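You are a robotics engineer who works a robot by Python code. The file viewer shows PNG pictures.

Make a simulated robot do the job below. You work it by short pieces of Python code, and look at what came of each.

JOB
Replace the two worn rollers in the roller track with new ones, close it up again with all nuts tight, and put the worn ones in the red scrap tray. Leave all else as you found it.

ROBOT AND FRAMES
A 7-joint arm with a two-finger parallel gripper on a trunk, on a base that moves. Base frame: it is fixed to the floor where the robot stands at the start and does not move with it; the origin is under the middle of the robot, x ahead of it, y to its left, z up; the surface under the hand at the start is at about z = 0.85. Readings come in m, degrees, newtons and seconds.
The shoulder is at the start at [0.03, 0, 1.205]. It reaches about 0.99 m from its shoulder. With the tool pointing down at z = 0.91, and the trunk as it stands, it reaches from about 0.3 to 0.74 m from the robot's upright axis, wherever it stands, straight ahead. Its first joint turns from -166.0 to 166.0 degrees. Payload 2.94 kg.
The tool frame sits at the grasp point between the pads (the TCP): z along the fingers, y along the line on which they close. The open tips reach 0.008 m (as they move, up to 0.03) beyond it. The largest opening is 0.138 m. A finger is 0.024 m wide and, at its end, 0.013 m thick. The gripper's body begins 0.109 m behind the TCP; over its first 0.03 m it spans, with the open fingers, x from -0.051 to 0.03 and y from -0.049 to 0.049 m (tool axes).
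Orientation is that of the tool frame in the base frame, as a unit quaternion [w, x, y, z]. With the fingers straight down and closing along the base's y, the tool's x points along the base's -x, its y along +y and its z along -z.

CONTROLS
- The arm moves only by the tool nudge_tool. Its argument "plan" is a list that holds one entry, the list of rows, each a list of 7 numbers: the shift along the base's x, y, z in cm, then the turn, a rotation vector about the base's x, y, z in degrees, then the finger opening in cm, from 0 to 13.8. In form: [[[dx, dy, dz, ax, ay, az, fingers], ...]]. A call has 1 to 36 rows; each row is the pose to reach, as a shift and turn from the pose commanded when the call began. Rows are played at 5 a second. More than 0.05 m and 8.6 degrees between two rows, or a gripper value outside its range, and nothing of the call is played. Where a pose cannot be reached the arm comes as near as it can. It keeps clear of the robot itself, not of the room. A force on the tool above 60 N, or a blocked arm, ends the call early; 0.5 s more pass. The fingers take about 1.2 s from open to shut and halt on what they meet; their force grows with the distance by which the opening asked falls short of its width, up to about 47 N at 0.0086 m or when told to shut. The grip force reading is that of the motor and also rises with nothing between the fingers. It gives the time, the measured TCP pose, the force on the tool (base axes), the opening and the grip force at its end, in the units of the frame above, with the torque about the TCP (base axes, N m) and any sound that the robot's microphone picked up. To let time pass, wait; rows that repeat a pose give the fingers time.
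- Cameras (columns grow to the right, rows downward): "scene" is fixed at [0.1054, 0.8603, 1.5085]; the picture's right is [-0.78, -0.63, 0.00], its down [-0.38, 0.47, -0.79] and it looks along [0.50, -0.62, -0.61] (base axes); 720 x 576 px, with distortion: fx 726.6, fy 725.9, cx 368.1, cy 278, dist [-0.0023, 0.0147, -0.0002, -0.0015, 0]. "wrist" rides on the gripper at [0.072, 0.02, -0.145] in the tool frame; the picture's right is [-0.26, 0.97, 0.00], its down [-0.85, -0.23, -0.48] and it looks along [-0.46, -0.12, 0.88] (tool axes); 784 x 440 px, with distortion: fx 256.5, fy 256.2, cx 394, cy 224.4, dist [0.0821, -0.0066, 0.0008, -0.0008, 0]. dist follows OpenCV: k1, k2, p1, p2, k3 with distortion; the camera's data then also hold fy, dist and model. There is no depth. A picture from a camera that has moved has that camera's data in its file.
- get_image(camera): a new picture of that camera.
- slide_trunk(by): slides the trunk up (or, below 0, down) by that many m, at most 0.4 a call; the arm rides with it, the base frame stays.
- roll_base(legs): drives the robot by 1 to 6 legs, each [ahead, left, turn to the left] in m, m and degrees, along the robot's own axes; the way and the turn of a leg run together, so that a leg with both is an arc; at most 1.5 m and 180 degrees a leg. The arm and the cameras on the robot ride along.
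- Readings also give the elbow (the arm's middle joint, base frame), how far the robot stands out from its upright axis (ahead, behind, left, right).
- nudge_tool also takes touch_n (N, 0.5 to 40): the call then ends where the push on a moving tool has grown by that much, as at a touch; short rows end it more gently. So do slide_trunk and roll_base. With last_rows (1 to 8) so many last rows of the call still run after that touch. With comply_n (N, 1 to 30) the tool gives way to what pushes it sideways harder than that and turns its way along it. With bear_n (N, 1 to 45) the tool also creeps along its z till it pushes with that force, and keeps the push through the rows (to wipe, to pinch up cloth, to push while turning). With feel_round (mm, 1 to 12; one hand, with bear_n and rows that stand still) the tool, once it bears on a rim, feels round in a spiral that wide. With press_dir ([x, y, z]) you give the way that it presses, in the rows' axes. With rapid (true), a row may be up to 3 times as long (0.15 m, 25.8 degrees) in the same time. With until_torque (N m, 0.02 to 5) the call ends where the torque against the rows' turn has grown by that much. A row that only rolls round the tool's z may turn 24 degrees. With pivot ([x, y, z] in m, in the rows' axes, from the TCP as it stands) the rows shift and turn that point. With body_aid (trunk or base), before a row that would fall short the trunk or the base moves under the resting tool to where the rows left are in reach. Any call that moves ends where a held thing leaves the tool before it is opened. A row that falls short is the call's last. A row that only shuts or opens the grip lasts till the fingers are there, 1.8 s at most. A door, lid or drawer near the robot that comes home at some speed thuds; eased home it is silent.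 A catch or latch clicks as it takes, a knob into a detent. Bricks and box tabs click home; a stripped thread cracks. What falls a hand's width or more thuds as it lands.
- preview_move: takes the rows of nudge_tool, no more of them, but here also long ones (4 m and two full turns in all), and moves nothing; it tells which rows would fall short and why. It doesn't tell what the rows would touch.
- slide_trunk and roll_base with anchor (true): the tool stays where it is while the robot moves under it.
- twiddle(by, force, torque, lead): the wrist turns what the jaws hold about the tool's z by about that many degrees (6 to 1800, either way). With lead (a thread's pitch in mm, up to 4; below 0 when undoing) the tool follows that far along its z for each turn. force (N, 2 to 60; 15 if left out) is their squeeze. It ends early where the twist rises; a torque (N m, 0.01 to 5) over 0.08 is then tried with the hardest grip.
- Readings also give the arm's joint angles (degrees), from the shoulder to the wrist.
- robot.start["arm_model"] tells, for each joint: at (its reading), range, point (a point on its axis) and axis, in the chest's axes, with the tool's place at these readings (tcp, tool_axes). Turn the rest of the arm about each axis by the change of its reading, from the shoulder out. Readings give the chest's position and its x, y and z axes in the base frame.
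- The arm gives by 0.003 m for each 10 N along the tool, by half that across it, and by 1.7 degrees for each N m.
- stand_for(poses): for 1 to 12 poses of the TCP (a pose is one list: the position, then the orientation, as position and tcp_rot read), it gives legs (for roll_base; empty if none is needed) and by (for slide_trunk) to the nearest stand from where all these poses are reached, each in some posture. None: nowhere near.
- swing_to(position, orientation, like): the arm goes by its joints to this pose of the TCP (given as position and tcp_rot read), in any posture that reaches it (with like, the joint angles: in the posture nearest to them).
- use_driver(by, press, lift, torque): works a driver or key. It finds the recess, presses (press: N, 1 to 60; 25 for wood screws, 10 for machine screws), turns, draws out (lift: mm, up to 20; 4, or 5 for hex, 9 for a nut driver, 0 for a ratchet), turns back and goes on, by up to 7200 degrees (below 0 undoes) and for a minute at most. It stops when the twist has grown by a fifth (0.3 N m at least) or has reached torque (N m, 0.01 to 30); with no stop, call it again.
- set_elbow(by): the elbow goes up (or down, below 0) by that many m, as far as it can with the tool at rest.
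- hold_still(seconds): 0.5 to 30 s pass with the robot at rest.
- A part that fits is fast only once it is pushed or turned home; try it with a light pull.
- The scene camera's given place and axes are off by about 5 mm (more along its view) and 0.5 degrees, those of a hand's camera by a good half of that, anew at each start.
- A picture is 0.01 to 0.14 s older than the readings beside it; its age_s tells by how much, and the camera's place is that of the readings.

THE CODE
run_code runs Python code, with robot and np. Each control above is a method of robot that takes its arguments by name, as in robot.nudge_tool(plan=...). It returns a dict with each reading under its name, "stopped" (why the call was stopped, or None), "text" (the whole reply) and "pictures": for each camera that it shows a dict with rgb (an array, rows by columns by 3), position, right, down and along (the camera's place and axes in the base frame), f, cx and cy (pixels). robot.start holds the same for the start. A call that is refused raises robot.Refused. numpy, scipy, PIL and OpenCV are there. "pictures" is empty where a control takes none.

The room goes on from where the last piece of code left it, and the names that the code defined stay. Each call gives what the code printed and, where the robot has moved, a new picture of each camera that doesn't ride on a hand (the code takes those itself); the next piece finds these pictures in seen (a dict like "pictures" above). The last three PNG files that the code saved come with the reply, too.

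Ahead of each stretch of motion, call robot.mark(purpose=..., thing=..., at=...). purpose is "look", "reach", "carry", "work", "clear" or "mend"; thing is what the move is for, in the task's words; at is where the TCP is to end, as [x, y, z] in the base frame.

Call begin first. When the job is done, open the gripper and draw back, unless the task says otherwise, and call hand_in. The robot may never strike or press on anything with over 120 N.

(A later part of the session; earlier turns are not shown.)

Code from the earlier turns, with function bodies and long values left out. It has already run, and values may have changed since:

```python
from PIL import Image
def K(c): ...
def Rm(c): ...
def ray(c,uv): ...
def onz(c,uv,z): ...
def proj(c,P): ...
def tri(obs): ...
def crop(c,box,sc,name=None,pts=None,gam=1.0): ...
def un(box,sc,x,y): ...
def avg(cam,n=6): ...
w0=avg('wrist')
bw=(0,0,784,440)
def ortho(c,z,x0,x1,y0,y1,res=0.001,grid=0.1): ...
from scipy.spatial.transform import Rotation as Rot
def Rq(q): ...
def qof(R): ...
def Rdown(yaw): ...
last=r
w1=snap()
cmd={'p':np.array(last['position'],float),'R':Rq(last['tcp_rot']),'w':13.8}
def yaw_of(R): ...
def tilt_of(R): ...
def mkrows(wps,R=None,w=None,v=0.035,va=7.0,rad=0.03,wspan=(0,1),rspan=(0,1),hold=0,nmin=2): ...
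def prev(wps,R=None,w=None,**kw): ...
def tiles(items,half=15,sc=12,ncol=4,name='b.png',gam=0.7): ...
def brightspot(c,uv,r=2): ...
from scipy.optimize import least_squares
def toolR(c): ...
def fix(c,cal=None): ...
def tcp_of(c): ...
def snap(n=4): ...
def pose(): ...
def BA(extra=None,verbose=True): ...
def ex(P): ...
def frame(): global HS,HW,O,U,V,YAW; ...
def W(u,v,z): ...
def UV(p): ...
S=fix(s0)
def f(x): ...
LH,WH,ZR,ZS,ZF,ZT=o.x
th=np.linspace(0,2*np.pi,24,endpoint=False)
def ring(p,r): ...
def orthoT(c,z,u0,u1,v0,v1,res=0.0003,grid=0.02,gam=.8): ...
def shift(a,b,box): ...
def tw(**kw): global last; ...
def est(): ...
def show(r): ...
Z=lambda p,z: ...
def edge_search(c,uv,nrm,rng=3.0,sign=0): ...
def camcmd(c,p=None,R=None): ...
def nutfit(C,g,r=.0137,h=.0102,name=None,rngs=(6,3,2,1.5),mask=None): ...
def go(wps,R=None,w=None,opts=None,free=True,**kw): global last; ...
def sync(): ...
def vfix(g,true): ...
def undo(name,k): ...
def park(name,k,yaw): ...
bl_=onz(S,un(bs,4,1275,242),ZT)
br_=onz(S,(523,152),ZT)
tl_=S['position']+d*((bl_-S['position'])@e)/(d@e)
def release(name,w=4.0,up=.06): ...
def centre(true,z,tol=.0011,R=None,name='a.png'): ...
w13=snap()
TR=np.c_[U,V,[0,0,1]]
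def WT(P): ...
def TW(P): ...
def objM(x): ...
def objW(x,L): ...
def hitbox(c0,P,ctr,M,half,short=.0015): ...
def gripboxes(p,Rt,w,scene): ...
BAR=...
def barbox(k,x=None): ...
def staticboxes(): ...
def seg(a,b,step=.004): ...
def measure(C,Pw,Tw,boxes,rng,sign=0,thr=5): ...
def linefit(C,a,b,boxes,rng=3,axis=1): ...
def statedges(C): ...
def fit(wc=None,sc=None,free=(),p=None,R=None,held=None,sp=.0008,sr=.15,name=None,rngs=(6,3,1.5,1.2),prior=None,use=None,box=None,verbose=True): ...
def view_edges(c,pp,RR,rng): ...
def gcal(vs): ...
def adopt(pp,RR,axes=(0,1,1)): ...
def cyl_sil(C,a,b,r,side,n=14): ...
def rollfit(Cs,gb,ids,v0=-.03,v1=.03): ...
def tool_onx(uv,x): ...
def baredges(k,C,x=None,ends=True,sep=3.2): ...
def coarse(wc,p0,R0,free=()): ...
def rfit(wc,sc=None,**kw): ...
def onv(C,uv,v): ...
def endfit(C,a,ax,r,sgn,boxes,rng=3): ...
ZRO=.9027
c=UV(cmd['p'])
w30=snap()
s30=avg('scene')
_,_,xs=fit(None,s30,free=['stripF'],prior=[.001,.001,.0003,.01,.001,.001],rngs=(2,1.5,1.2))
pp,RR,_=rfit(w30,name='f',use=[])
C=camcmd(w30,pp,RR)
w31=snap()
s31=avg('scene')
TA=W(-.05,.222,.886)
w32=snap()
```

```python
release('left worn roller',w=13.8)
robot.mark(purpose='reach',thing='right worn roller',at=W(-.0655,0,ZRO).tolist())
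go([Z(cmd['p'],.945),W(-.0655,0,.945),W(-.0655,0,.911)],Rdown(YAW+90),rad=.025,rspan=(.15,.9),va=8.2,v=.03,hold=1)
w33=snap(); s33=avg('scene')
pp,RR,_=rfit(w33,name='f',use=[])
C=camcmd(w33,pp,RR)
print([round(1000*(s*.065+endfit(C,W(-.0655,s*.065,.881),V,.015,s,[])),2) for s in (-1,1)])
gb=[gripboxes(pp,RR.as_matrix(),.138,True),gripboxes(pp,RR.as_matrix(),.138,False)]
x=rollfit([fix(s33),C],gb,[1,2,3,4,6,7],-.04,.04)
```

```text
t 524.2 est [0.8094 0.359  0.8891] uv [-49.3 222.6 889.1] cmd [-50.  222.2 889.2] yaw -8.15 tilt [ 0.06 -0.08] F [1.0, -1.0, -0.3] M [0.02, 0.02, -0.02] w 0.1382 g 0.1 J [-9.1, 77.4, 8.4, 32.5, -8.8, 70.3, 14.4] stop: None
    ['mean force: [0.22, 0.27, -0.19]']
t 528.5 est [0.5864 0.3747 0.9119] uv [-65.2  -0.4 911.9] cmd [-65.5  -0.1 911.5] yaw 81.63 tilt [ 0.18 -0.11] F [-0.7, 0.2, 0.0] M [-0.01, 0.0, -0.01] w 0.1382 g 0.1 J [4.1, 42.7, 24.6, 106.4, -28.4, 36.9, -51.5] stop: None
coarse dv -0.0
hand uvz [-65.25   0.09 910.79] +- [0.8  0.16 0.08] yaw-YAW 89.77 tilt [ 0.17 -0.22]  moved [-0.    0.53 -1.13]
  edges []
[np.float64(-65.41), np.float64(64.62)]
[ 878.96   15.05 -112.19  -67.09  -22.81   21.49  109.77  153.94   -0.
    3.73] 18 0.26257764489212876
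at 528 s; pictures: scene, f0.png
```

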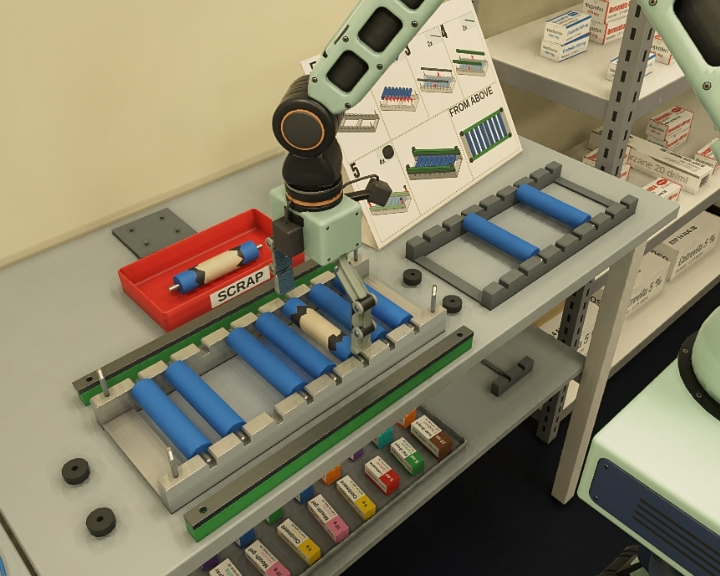

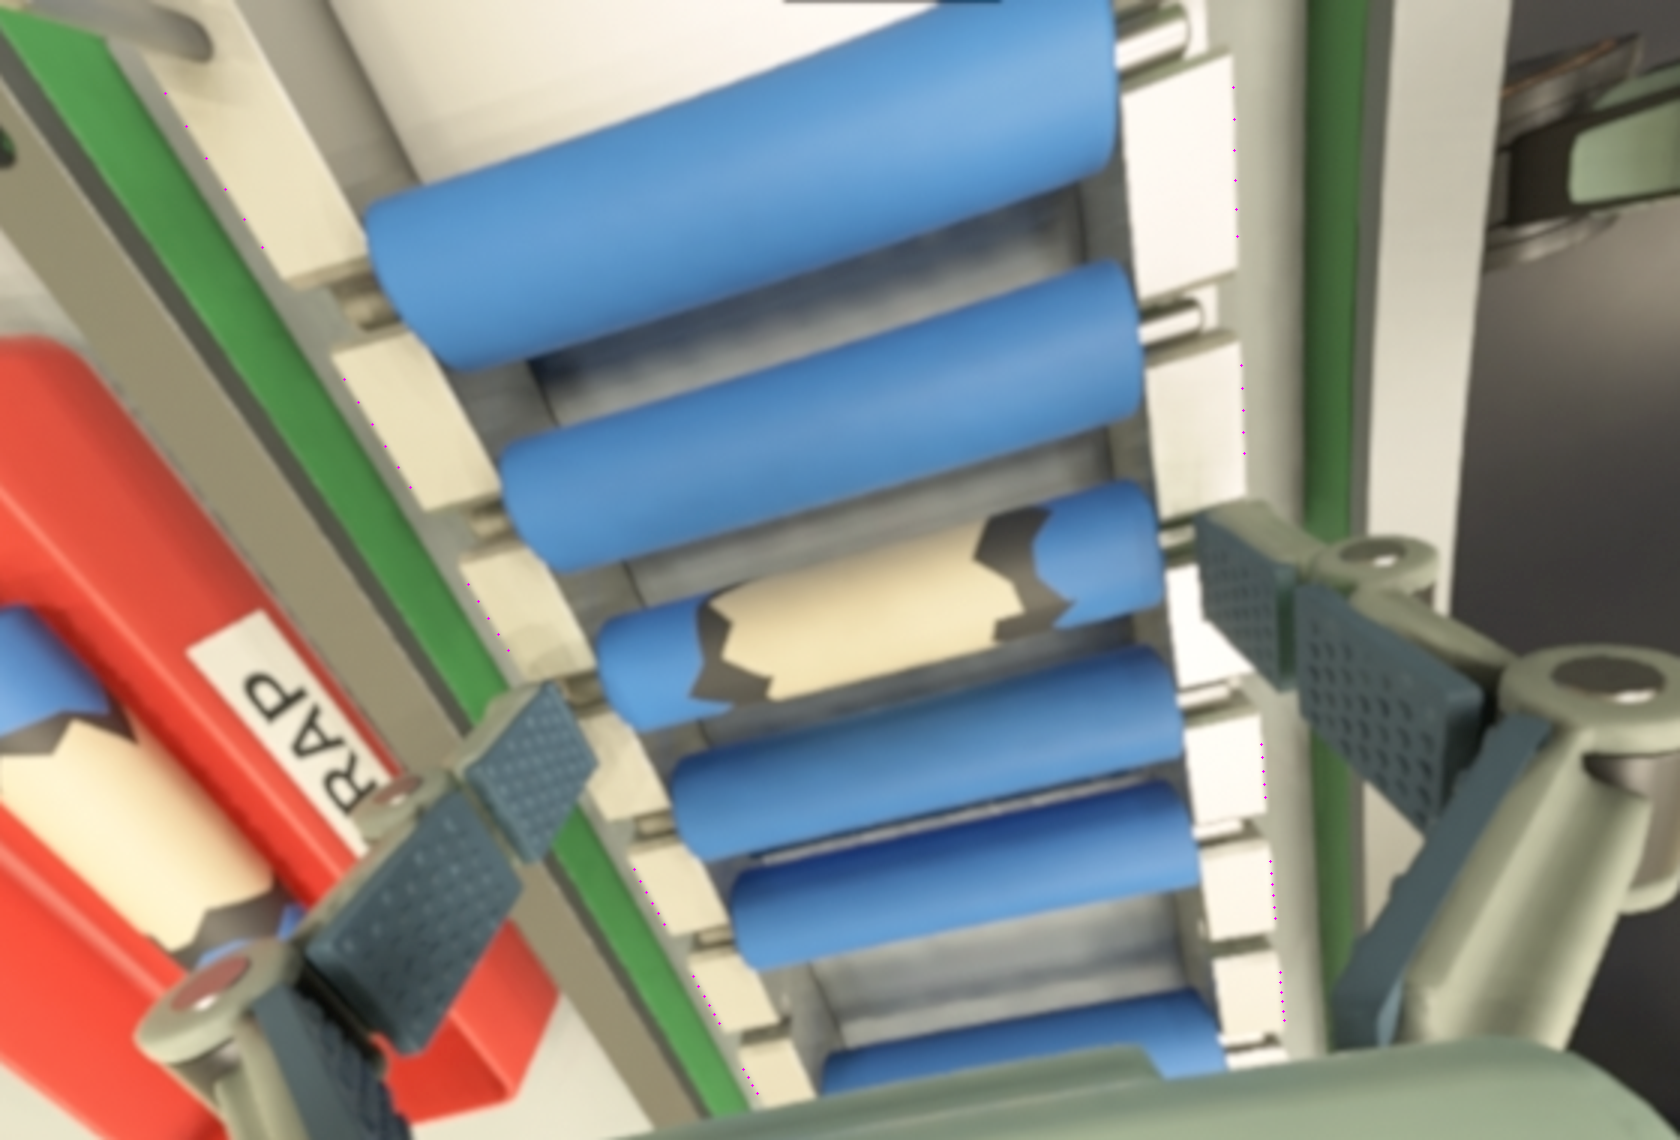

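```python
def cylfit(Cs,boxes,x0,fixz=True,half=.05,prior=(.004,.004,.002,.03,.02)):
    """x=(u,v,z,heading from v toward u (rad),slope); body edges plus end arcs"""
    x=np.array(x0,float)
    def geo(x):
        ax=np.sin(x[3])*U+np.cos(x[3])*V+np.array([0,0,x[4]]); ax/=np.linalg.norm(ax); return W(*x[:3]),ax
    def pts(x,C,kind,s):
        c,ax=geo(x)
        if kind=='side': return cyl_sil(C,c-half*ax,c+half*ax,.015,s,20)[:2]
        e2=np.cross(ax,[0,0,1.]); d=C['position']-c; a0=np.arctan2(d@e2,d[2])*.6; an=a0+np.radians(np.linspace(-40,40,11))
        return c+s*.065*ax+.015*(np.outer(np.cos(an),[0,0,1])+np.outer(np.sin(an),e2)),-np.outer(np.sin(an),[0,0,1])+np.outer(np.cos(an),e2)
    for rng in (5,3,2,1.5):
        M=[]
        for ci,C in enumerate(Cs):
            for kind in ('side','end'):
                for s in (1,-1):
                    P,T=pts(x,C,kind,s); E,n,ok,d=measure(C,P,T,boxes[ci],rng)
                    if ok.sum()>3: M.append((C,kind,s,E,n,ok))
        res=lambda x:np.concatenate([(x-x0)/np.array(prior)]+[((proj(C,pts(x,C,k,s)[0])-E)*n).sum(1)[ok]/.5 for C,k,s,E,n,ok in M])
        o=least_squares(res,x,x_scale=.001,loss='cauchy',f_scale=max(1,rng/1.5)); x=o.x
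    print('roller',np.round(x[:3]*1000,2),np.round(np.degrees(x[3:]),2),[(k,s,int(ok.sum()),round(float(np.median(((proj(C,pts(x,C,k,s)[0])-E)*n).sum(1)[ok])),2)) for C,k,s,E,n,ok in M])
    return x
xt=cylfit([fix(s33)],[[]],[-.05,.222,.8668,np.pi/2,0],prior=(.004,.01,.0002,.05,.001))
assert xt[1]>.219
adopt(pp,RR,axes=(0,.7,.8))
go([W(-.0655,-.0003,ZRO-.0005)],Rdown(YAW+90),v=.004,hold=1,free=False)
go([cmd['p']],w=11.8,nmin=2,hold=2,free=False)
assert .126<last['width']<.132
TB=W(-.05,.187,.886)
robot.mark(purpose='carry',thing='right worn roller',at=Z(TB,.889).tolist())
r=go([W(-.0655,-.0003,ZRO+.022)],opts=dict(touch_n=10),v=.006,free=False)
assert not r['stopped'] and r['gripper_force']>30
go([Z(cmd['p'],.955),Z(TB,.955),Z(TB,.930)],Rdown(YAW),rad=.025,rspan=(.12,.9),va=8.2,v=.03,hold=1)
w34=snap(); s34=avg('scene')
crop(w34,(100,0,660,380),3,'a.png',gam=.8);
```

```text
roller [-50.53 224.09 866.78] [90.07  0.01] [('side', 1, 18, -0.07), ('side', -1, 19, 0.06), ('end', 1, 10, 0.1), ('end', -1, 11, -0.13)]
t 529.5 est [0.5873 0.3747 0.903 ] uv [-65.1   0.5 903. ] cmd [-65.5  -0.3 902.2] yaw 82.15 tilt [ 0.17 -0.19] F [-0.2, -0.4, -0.1] M [-0.05, 0.0, 0.02] w 0.1382 g 0.0 J [3.7, 43.7, 24.1, 106.4, -29.1, 35.9, -51.4] stop: None
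t 530.9 est [0.5873 0.3745 0.9037] uv [-65.3   0.5 903.7] cmd [-65.5  -0.3 902.2] yaw 82.11 tilt [-0.08  0.07] F [0.4, 0.3, 2.8] M [0.03, 0.27, -0.01] w 0.1299 g 47.2 J [4.1, 43.8, 24.5, 106.1, -28.8, 36.3, -51.9] stop: None
    ['mean force: [0.19, 0.41, 1.42]']
t 532.6 est [0.5873 0.3736 0.9262] uv [-66.1   0.6 926.2] cmd [-65.5  -0.3 924.7] yaw 82.16 tilt [-0.01 -0.02] F [-0.3, -0.7, -1.3] M [0.02, 0.03, 0.04] w 0.1299 g 46.8 J [5.3, 41.2, 25.9, 106.4, -27.4, 38.6, -53.0] stop: None
t 536.3 est [0.7749 0.3635 0.9311] uv [-49.7 187.8 931.1] cmd [-50.  187.1 930.2] yaw -7.73 tilt [ 0.2  -0.14] F [0.5, -0.3, -1.3] M [0.0, 0.01, 0.0] w 0.1299 g 46.7 J [-9.5, 63.8, 6.0, 53.3, -6.2, 63.0, 14.9] stop: None
at 536 s; pictures: scene, a.png
```

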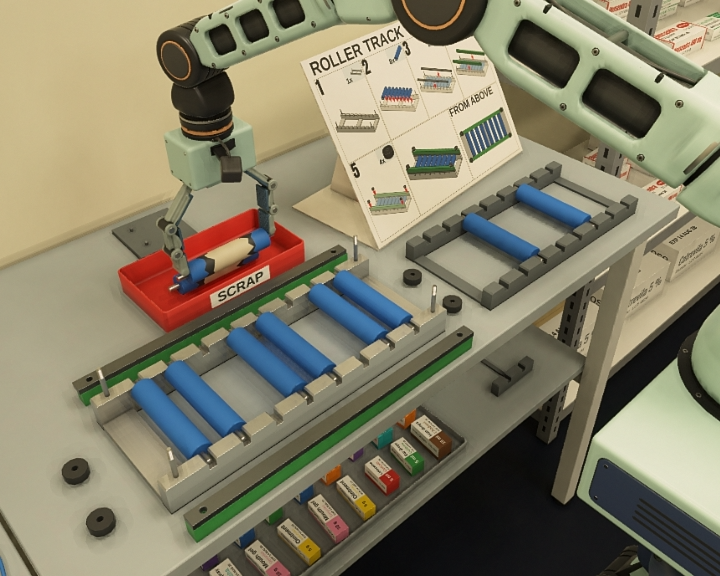

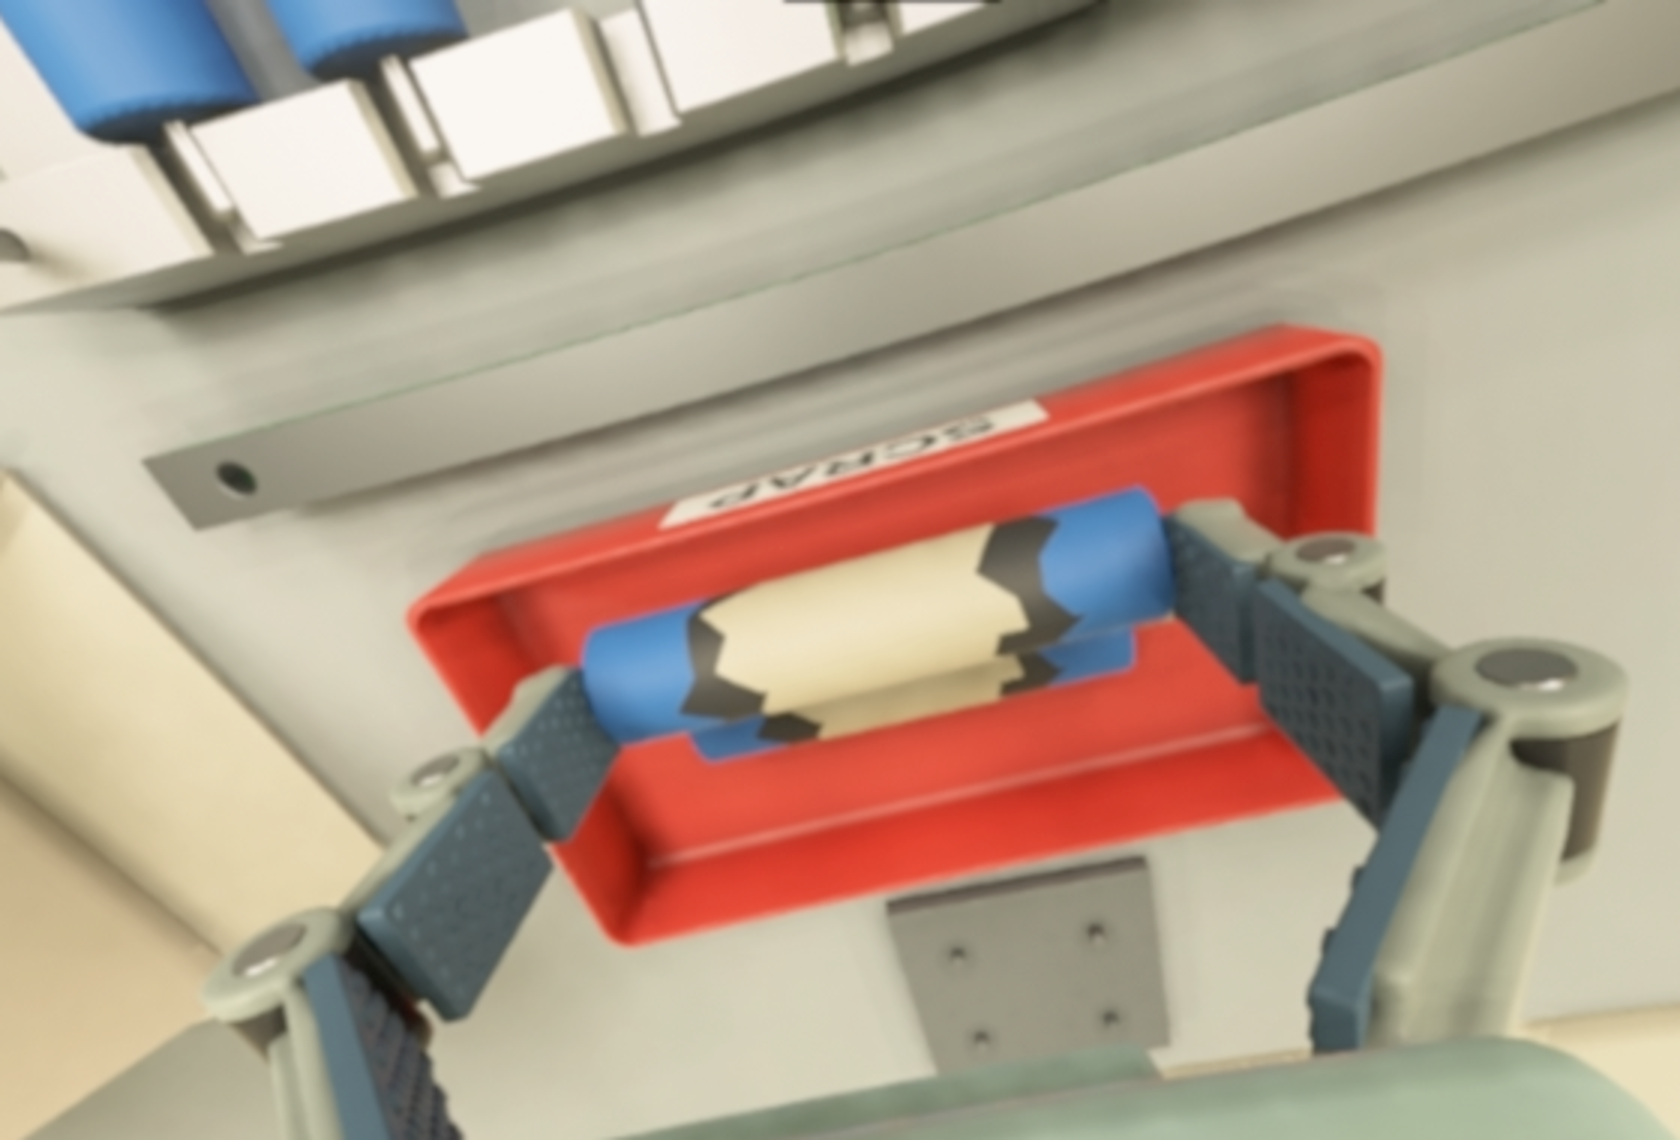

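```python
r=go([W(-.05,.188,.884)],opts=dict(touch_n=3),v=.006)
s35=avg('scene'); S35=fix(s35)
gb0=gripboxes(w0['tcp'],w0['Rt'],.138,False); gb1=gripboxes(w1['tcp'],w1['Rt'],.138,False)
bR0=(390,140)
for a,b in [((470,480),(865,700)),((787,305),(1180,500))]:
    print([UV(onz(S35,un(bR0,6,*q),.872)) for q in (a,b)])
for nm,obs in [('axle1',[(S,un(bR0,6,908,722)),(fix(w0),un((170,160),6,930,195))]),('axle2',[(S,un(bR0,6,1218,517)),(fix(w0),un((170,160),6,478,245))]),('corner',[(S,un(bR0,6,614,930)),(fix(w13),un(bw,2,879,288))])]:
    P,e=tri(obs); print(nm,UV(P),e)
```

```text
t 539.1 est [0.7756 0.3625 0.8909] uv [-50.6 188.6 890.9] cmd [-50.  187.9 890.9] yaw -7.73 tilt [ 0.21 -0.09] F [0.8, -0.2, -0.9] M [0.09, -0.02, 0.01] w 0.1299 g 46.8 J [-9.5, 67.6, 5.8, 52.6, -6.2, 59.7, 14.8] stop: stopped in row 11: the force on the tool changed by as much as was asked; the commanded pose now lies on the row's line, as far along as the tool got
    ["stopped in row 11: the force on the tool changed by as much as was asked; the commanded pose now lies on the row's line, as far along as the tool got"]
[array([-0.4103,  0.0518,  0.872 ]), array([-0.4086, -0.0794,  0.872 ])]
[array([-0.543 ,  0.0502,  0.872 ]), array([-0.5414, -0.0811,  0.872 ])]
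axle1 [-0.4064 -0.0938  0.8742] [array([0., 0.]), array([0., 0.])]
axle2 [-0.5408 -0.0936  0.873 ] [array([0.3, 0.1]), array([0.2, 0.2])]
corner [-0.2884 -0.0974  0.8764] [array([-0.7, -0.1]), array([ 1.3, -1.4])]
at 539 s; pictures: scene
```

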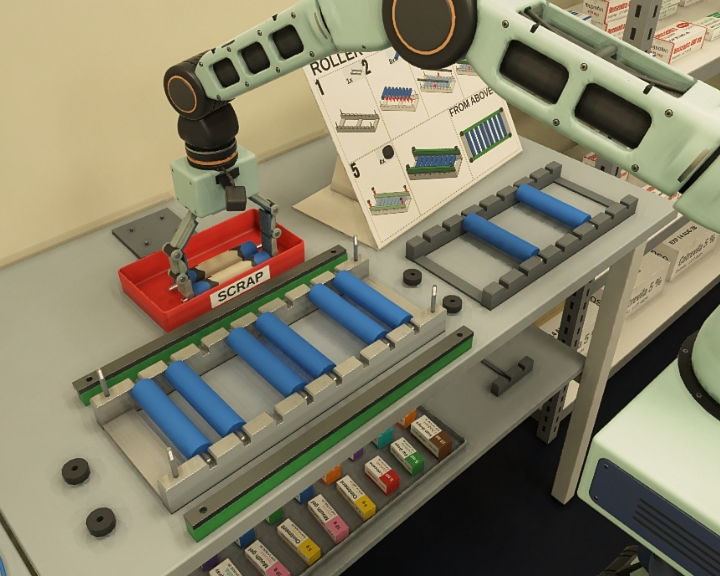

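```python
rackb=lambda: [(W(-.476,s*.076-.014,.864),TR,np.array([.19,.009,.016])) for s in (1,-1)]
NEW=[]
for u in (-.4085,-.5415):
    NEW.append(cylfit([S,fix(w0),fix(w1)],[rackb(),gb0+rackb(),gb1+rackb()],[u,-.014,.872,0,0],prior=(.004,.004,.003,.03,.001)))
# rack wall top: near-left corner top vs bottom
def onvert(C,uv,p):
    d=ray(C,uv); t=((p-C['position'])[:2]@d[:2])/(d[:2]@d[:2]); return C['position']+t*d
for bot,top in [((603,1022),(614,930)),((96,703),(97,617)),((1470,440),(1489,355))]:
    pb=onz(S,un(bR0,6,*bot),ZT); print(UV(pb),UV(onvert(S,un(bR0,6,*top),pb)))
for x in NEW:
    p_=W(x[0],x[1],.894); print(p_,np.linalg.norm(p_[:2]-[.081,.315]))
print('card bottom edge',UV(bl_),UV(br_),UV(tl_))
```

```text
roller [-408.1   -15.28  871.61] [-0.34 -0.01] [('side', 1, 20, 0.12), ('side', -1, 20, 0.14), ('end', 1, 10, 0.37), ('end', -1, 9, 0.12), ('side', 1, 20, -0.18), ('side', -1, 20, 0.1), ('end', 1, 11, -0.06), ('end', -1, 10, -0.14), ('side', 1, 20, -0.37), ('side', -1, 18, 0.1), ('end', -1, 10, -0.3)]
roller [-541.19  -15.58  870.97] [-0.74 -0.01] [('side', 1, 20, 0.17), ('side', -1, 13, 0.23), ('end', 1, 10, 0.26), ('end', -1, 8, 0.06), ('side', 1, 5, -0.29), ('end', -1, 10, -0.06), ('side', 1, 20, -0.49), ('side', -1, 20, 0.09), ('end', 1, 10, -0.29), ('end', -1, 8, -0.09)]
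[-0.2889 -0.0988  0.8488] [-0.2887 -0.0984  0.8767]
[-0.2897  0.0701  0.8488] [-0.2893  0.0705  0.8758]
[-0.659  -0.1016  0.8488] [-0.6585 -0.1007  0.8764]
[0.5233 0.0373 0.894 ] 0.5222493262277816
[ 0.5043 -0.0944  0.894 ] 0.5888503940111048
card bottom edge [-0.2707  0.1109  0.8488] [-0.6895  0.1559  0.8488] [-0.2547  0.2598  1.1114]
at 539 s; pictures: none, as the robot has not moved
```

```python
print('shelf upright foot',onz(S,(548,440),0.0))
release('right worn roller',w=13.8)
x=NEW[0]
robot.mark(purpose='reach',thing='first new roller',at=W(x[0],x[1],.8937).tolist())
c=UV(cmd['p'])
go([W(c[0],c[1],.975),W(-.17,.03,.98),W(x[0],x[1],.965),W(x[0],x[1],.902)],Rdown(YAW+89.55),rad=.04,rspan=(.1,.85),va=8.2,v=.04,hold=1)
w36=snap(); s36=avg('scene')
pe,Re=est()
C=camcmd(w36,pe,Re)
xr=cylfit([C],[gripboxes(pe,Re.as_matrix(),.138,False)],x,prior=(.004,.004,.002,.03,.001))
print('in hand frame du,dv,dz',(xr[:3]-UV(pe))*1000, 'dyaw',np.degrees(xr[3])-(yaw_of(Re)-YAW-90))
crop(w36,(100,0,660,380),3,'a.png',gam=.8);
```

```text
shelf upright foot [ 0.5157 -0.38    0.    ]
t 539.8 est [0.7756 0.3626 0.8909] uv [-50.5 188.6 890.9] cmd [-50.  187.9 890.9] yaw -7.73 tilt [ 0.27 -0.09] F [-0.1, 0.2, 1.4] M [0.0, 0.03, -0.03] w 0.138 g 0.1 J [-9.5, 67.6, 5.8, 52.7, -6.2, 59.7, 14.8] stop: None
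    ['mean force: [-0.17, -0.16, -0.24]']
t 543.9 est [0.5246 0.0376 0.8996] uv [-407.7  -14.   899.6] cmd [-408.   -15.1  900.8] yaw 81.72 tilt [-0.29  0.05] F [-1.0, 1.0, 0.0] M [0.01, -0.03, 0.0] w 0.138 g 0.0 J [42.3, 45.4, 21.5, 102.1, -25.5, 37.6, -95.5] stop: None
roller [-408.17  -14.17  870.11] [ 1.88 -0.01] [('side', 1, 13, 0.12), ('side', -1, 8, -0.07), ('end', 1, 11, 0.01), ('end', -1, 11, -0.02)]
in hand frame du,dv,dz [ -0.486   -0.1285 -29.5238] dyaw 2.049530895625562
at 544 s; pictures: scene, a.png
```

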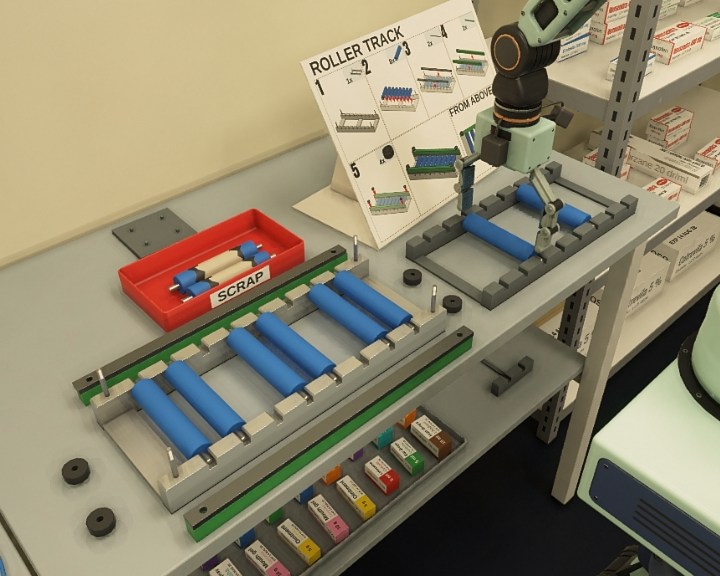

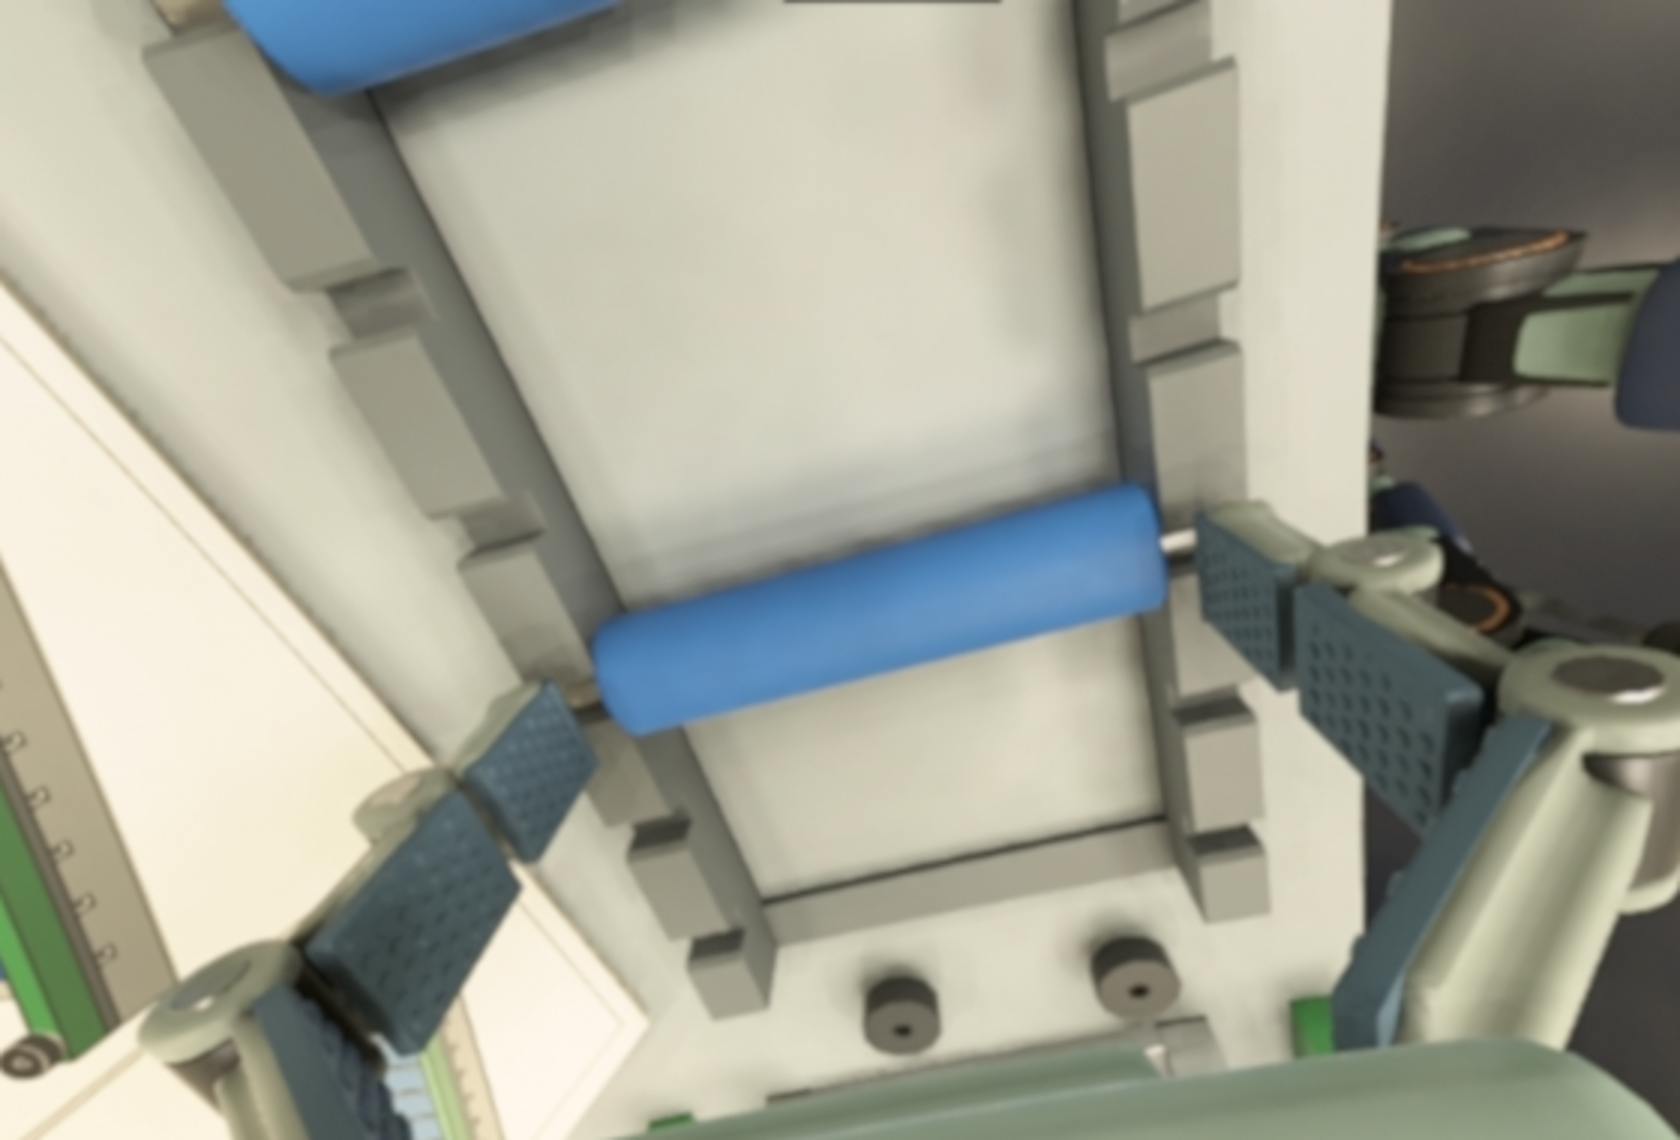

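```python
def rollpts(C,x):
    ax=np.sin(x[3])*U+np.cos(x[3])*V; c=W(*x[:3]); e2=np.cross(ax,[0,0,1.])
    return np.vstack([cyl_sil(C,c-.065*ax,c+.065*ax,.015,s,14)[0] for s in (1,-1)]+[c+s*.065*ax+.015*(np.outer(np.cos(th),[0,0,1])+np.outer(np.sin(th),e2)) for s in (1,-1)])
A=crop(C,(270,140,520,270),6,pts=rollpts(C,x),gam=.8); B=crop(C,(270,140,520,270),6,pts=rollpts(C,xr),gam=.8)
Image.fromarray(np.vstack([A,B])).save('a.png')
print(x,xr)
```

```text
[-0.4081 -0.0153  0.8716 -0.0059 -0.0002] [-0.4082 -0.0142  0.8701  0.0328 -0.0002]
at 544 s; pictures: a.png
```

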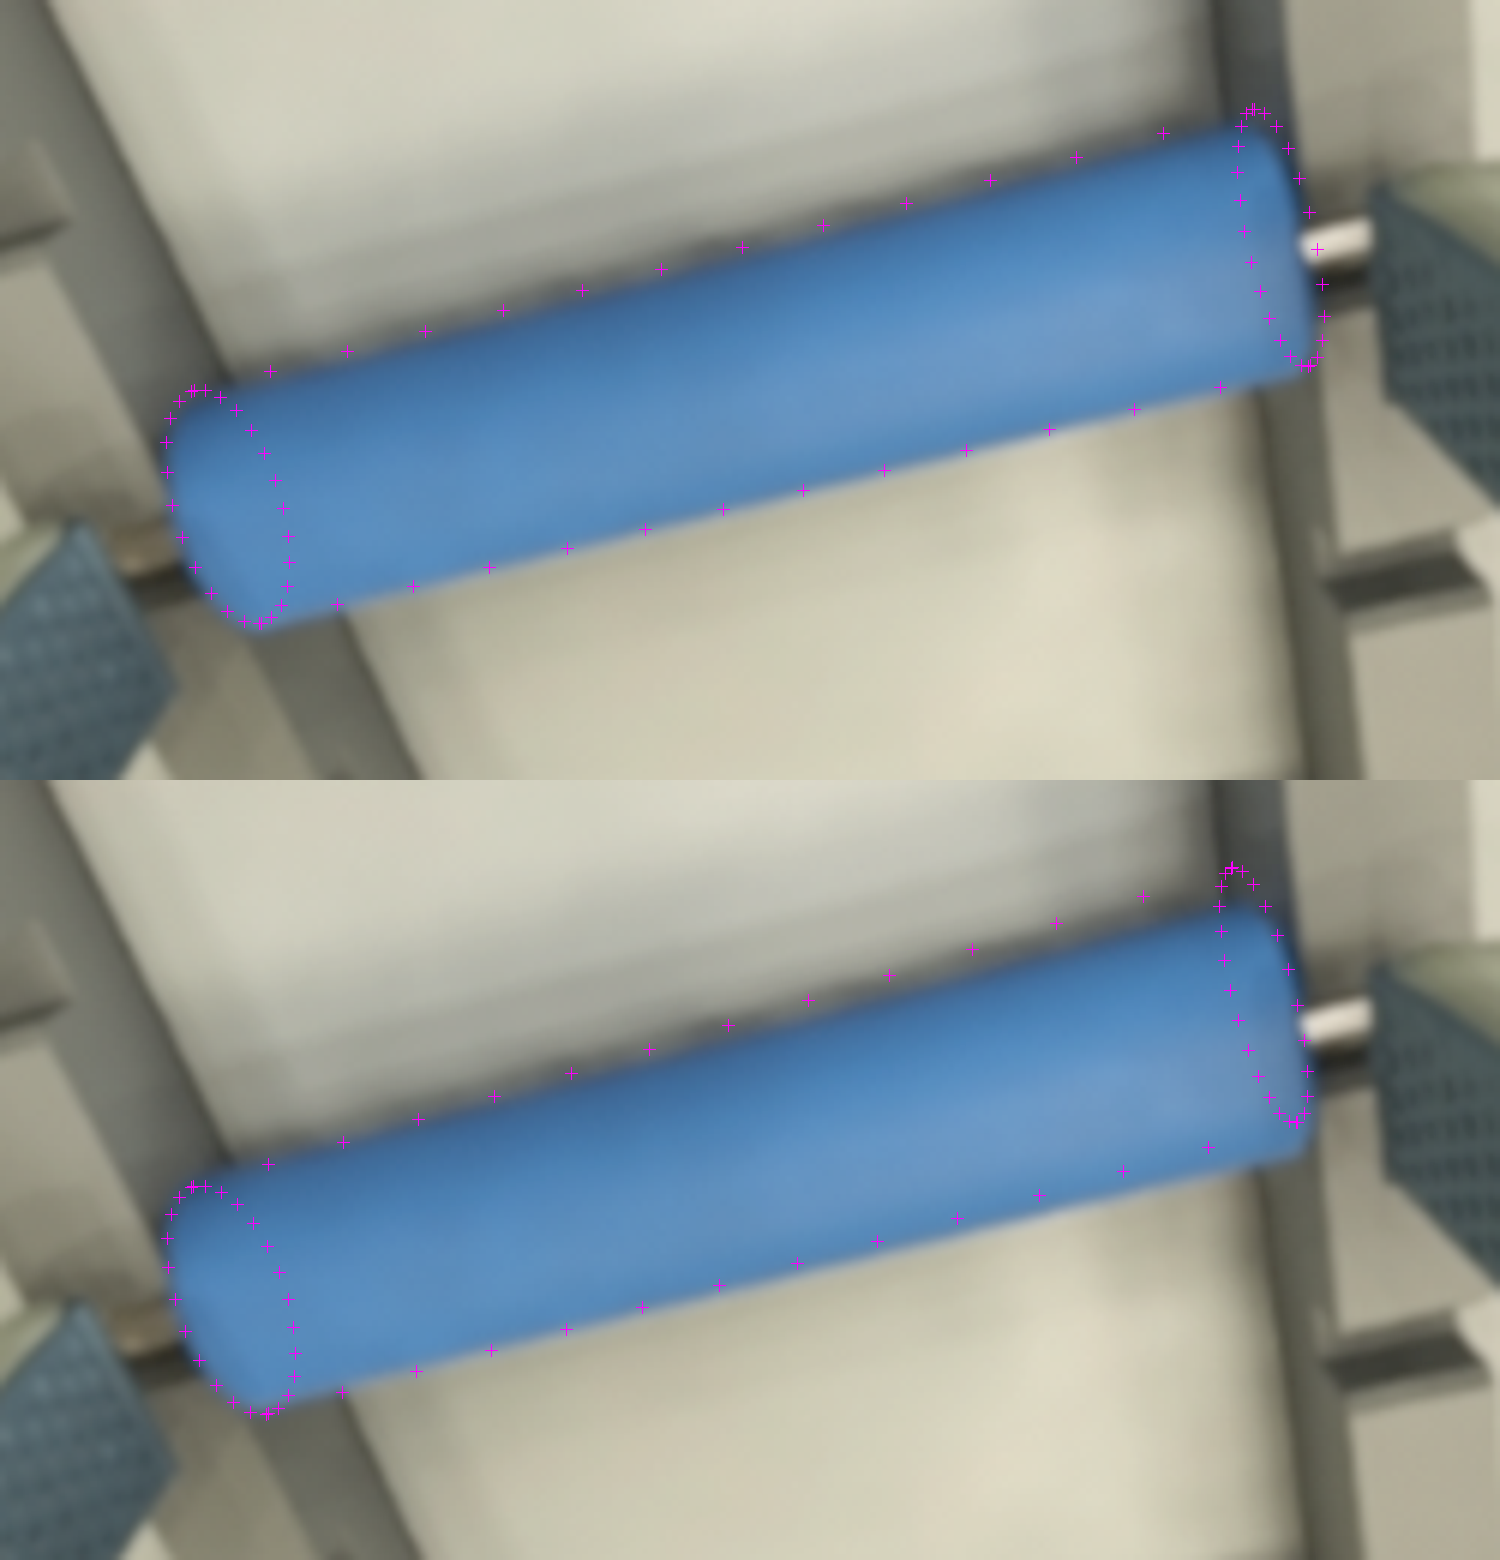

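```python
def blue(C):
    d=dict(C); a=C['rgb'].astype(float); b=np.clip((a[...,2]-a[...,0])/(a[...,2]+a[...,0]+20)*400+60,0,255); d['rgb']=np.repeat(b[...,None],3,2); return d
xr=cylfit([blue(C)],[gripboxes(pe,Re.as_matrix(),.138,False)],x,prior=(.004,.004,.002,.03,.001))
rel=xr[:3]-UV(pe); dy=np.degrees(xr[3])-(yaw_of(Re)-YAW-90); print(rel*1000,dy)
assert np.abs(rel[:2]).max()<.003 and abs(dy)<1
tgt=cmd['p']+TR@np.array([rel[0]*.8,rel[1]*.8,rel[2]+.0218])
print(UV(tgt))
go([tgt],Rot.from_euler('z',dy*.7,degrees=True)*cmd['R'],v=.004,hold=1,free=False)
go([cmd['p']],w=11.8,nmin=2,hold=2,free=False)
assert .126<last['width']<.132
robot.mark(purpose='carry',thing='first new roller',at=W(.066,0,.9035).tolist())
r=go([cmd['p']+[0,0,.018]],opts=dict(touch_n=10),v=.006,free=False)
w37=snap(); s37=avg('scene')
pe,Re=est(); C=camcmd(w37,pe,Re)
xr=cylfit([blue(C)],[gripboxes(pe,Re.as_matrix(),.13,False)],np.r_[UV(pe)-[0,0,.0225],np.radians(yaw_of(Re)-YAW-90),0],prior=(.004,.0005,.002,.01,.005))
print('in hand',(xr[:3]-UV(pe))*1000,np.degrees(xr[3])-(yaw_of(Re)-YAW-90))
crop(C,(270,140,520,270),6,'a.png',pts=rollpts(C,xr),gam=.8);
crop(s37,(440,160,600,290),9,'b.png',gam=.8);
```

```text
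roller [-407.29  -14.62  871.72] [-0.31 -0.  ] [('side', 1, 20, -0.31), ('side', -1, 20, 0.87), ('end', 1, 11, -0.17), ('end', -1, 10, 0.32)]
[  0.3932  -0.5769 -27.9149] -0.14186991107593683
[-0.4077 -0.0156  0.8947]
t 544.7 est [0.5245 0.0377 0.8952] uv [-407.5  -14.2  895.2] cmd [-407.7  -15.6  894.7] yaw 81.77 tilt [-0.3   0.06] F [-0.3, 1.0, -0.1] M [-0.05, 0.02, 0.01] w 0.138 g 0.0 J [42.1, 46.1, 21.2, 102.1, -25.8, 37.0, -95.3] stop: None
t 546.5 est [0.5225 0.0379 0.8958] uv [-407.6  -16.2  895.8] cmd [-407.7  -15.6  894.7] yaw 81.75 tilt [-0.23  0.04] F [-2.9, 0.4, 3.6] M [-0.07, -0.18, 0.0] w 0.1301 g 47.0 J [42.2, 46.0, 21.2, 102.3, -25.8, 36.9, -95.3] stop: None
    ['mean force: [-0.1, -0.12, 0.79]']
t 548.0 est [0.5231 0.0382 0.9129] uv [-407.3  -15.6  912.9] cmd [-407.7  -15.6  912.7] yaw 81.74 tilt [-0.29  0.08] F [0.1, -0.6, -1.4] M [-0.02, 0.0, -0.02] w 0.1301 g 47.2 J [43.0, 43.9, 22.2, 102.5, -24.9, 38.8, -96.0] stop: None
roller [-403.51  -15.62  882.54] [-0.27 -0.  ] [('side', 1, 20, -0.02), ('side', -1, 20, 0.04)]
in hand [  3.8108   0.0002 -30.3299] -0.11717848099386574
at 548 s; pictures: scene, a.png, b.png
```

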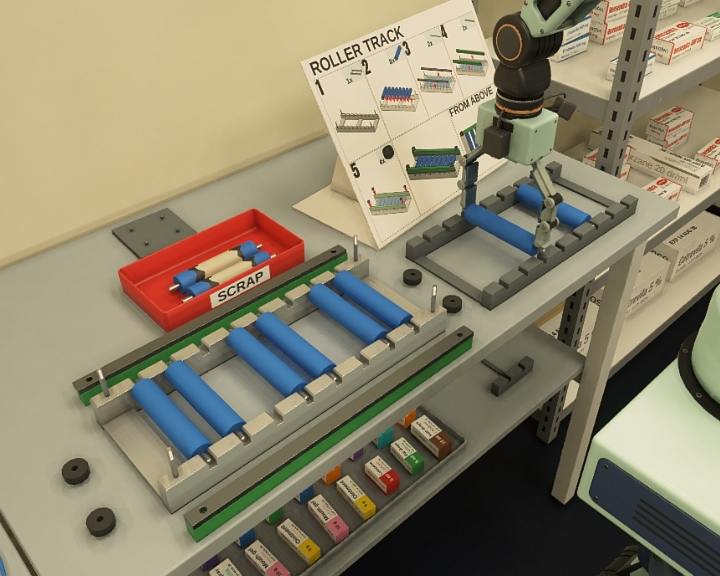

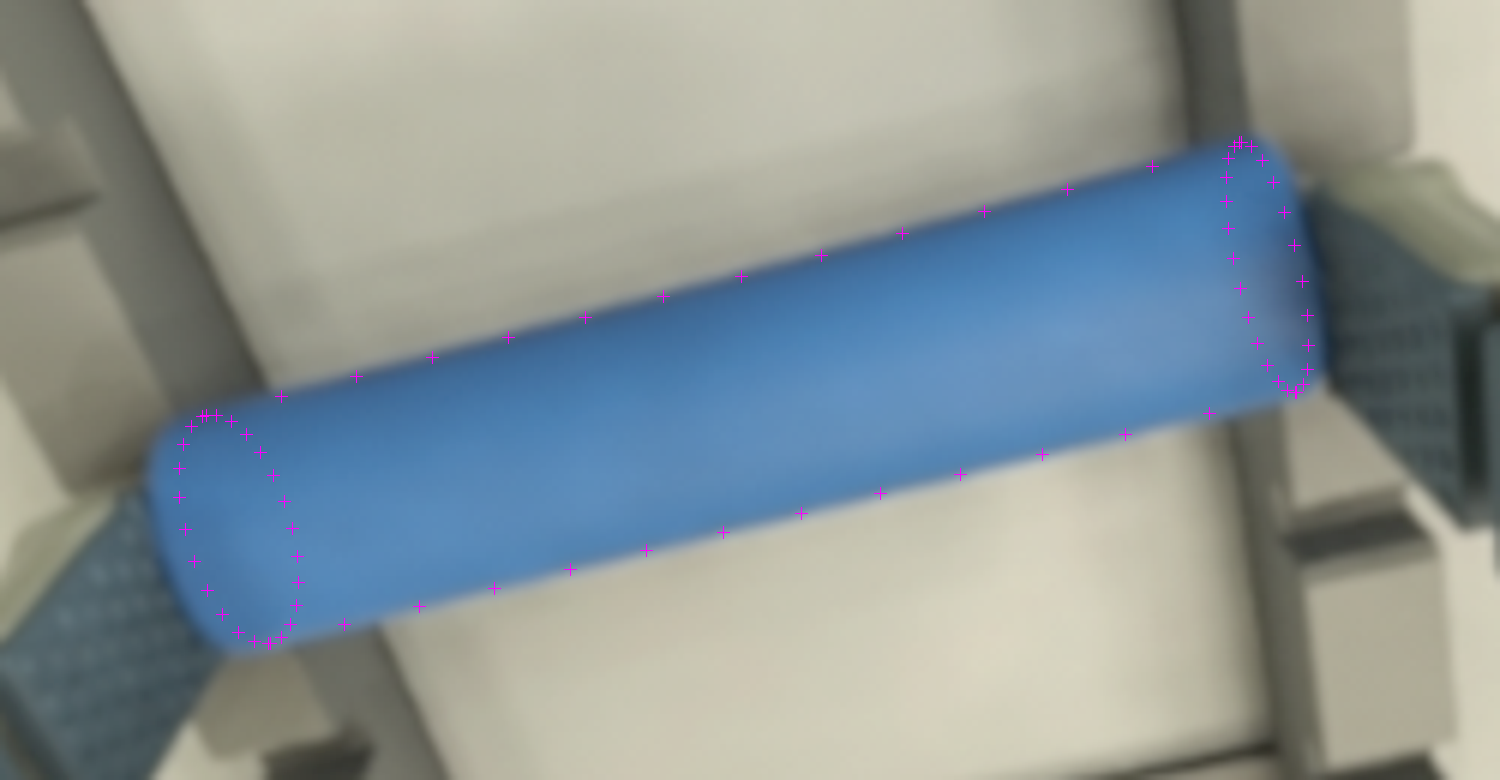

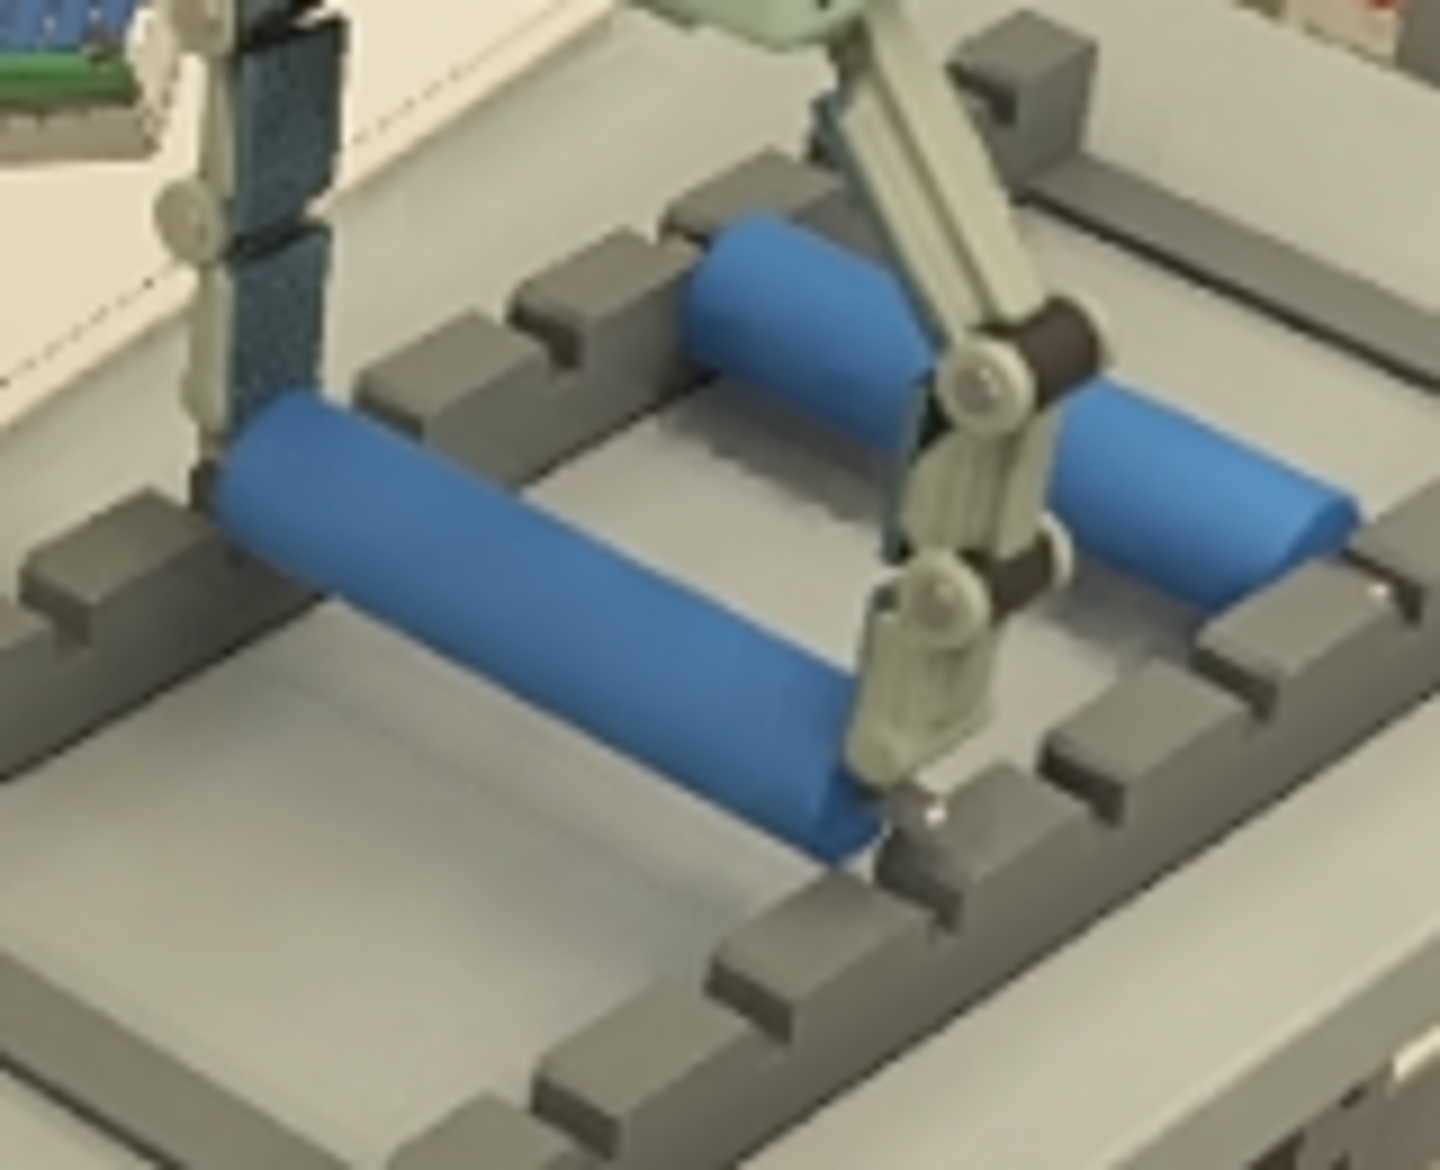

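```python
def hoverfit(us):
    w=snap(); s=avg('scene'); pp,RR,_=rfit(w,use=[])
    gs=gripboxes(pp,RR.as_matrix(),.13,True)
    x0=np.r_[UV(pp)-[0,0,.023],np.radians(yaw_of(RR)-YAW-90),0]
    xa=cylfit([blue(camcmd(w,pp,RR))],[gripboxes(pp,RR.as_matrix(),.13,False)],x0,prior=(.004,.0003,.0001,.01,.001))
    xb=cylfit([fix(s)],[gs],x0,prior=(.004,.0003,.0001,.005,.001))
    C=camcmd(w,pp,RR); P=np.vstack([[W(u+d,v,ZF) for d in (-.0055,.0055) for v in (-.085,-.067,.067,.085)] for u in (np.arange(8)-3.5)*.044])
    crop(C,(180,60,560,330),4,'a.png',pts=P,gam=.8)
    cu=proj(fix(s),W(us,0,.9))[0].astype(int); crop(fix(s),(cu[0]-75,cu[1]-70,cu[0]+75,cu[1]+70),9,'b.png',pts=P,gam=.8)
    return pp,RR,xa,xb
c=UV(cmd['p'])
go([W(c[0],c[1],.99),W(.0655,0,.99),W(.0655,0,.932)],Rdown(YAW+90),rad=.05,v=.035,hold=2)
pp,RR,xa,xb=hoverfit(.066)
```

```text
t 552.3 est [0.605  0.5023 0.9317] uv [ 63.8   0.  931.7] cmd [ 65.3   0.  931.9] yaw 82.07 tilt [0.34 0.12] F [0.2, 0.1, -1.2] M [0.01, -0.01, 0.0] w 0.1301 g 47.0 J [-10.0, 45.8, 25.9, 95.6, -26.6, 44.4, -41.5] stop: None
    ['mean force: [0.01, 0.09, -1.63]']
coarse dv -2.1
hand uvz [ 63.79  -0.83 930.15] +- [0.8 0.2 0.1] yaw-YAW 90.17 tilt [0.39 0.17]  moved [ 0.    1.25 -1.55]
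  edges []
roller [ 65.19  -0.83 907.14] [0.28 0.  ] [('side', 1, 20, -0.08), ('side', -1, 20, 0.07)]
roller [ 64.25  -0.83 907.15] [-0.12  0.  ] [('side', 1, 12, 0.01), ('side', -1, 20, 0.0)]
at 552 s; pictures: scene, a.png, b.png
```

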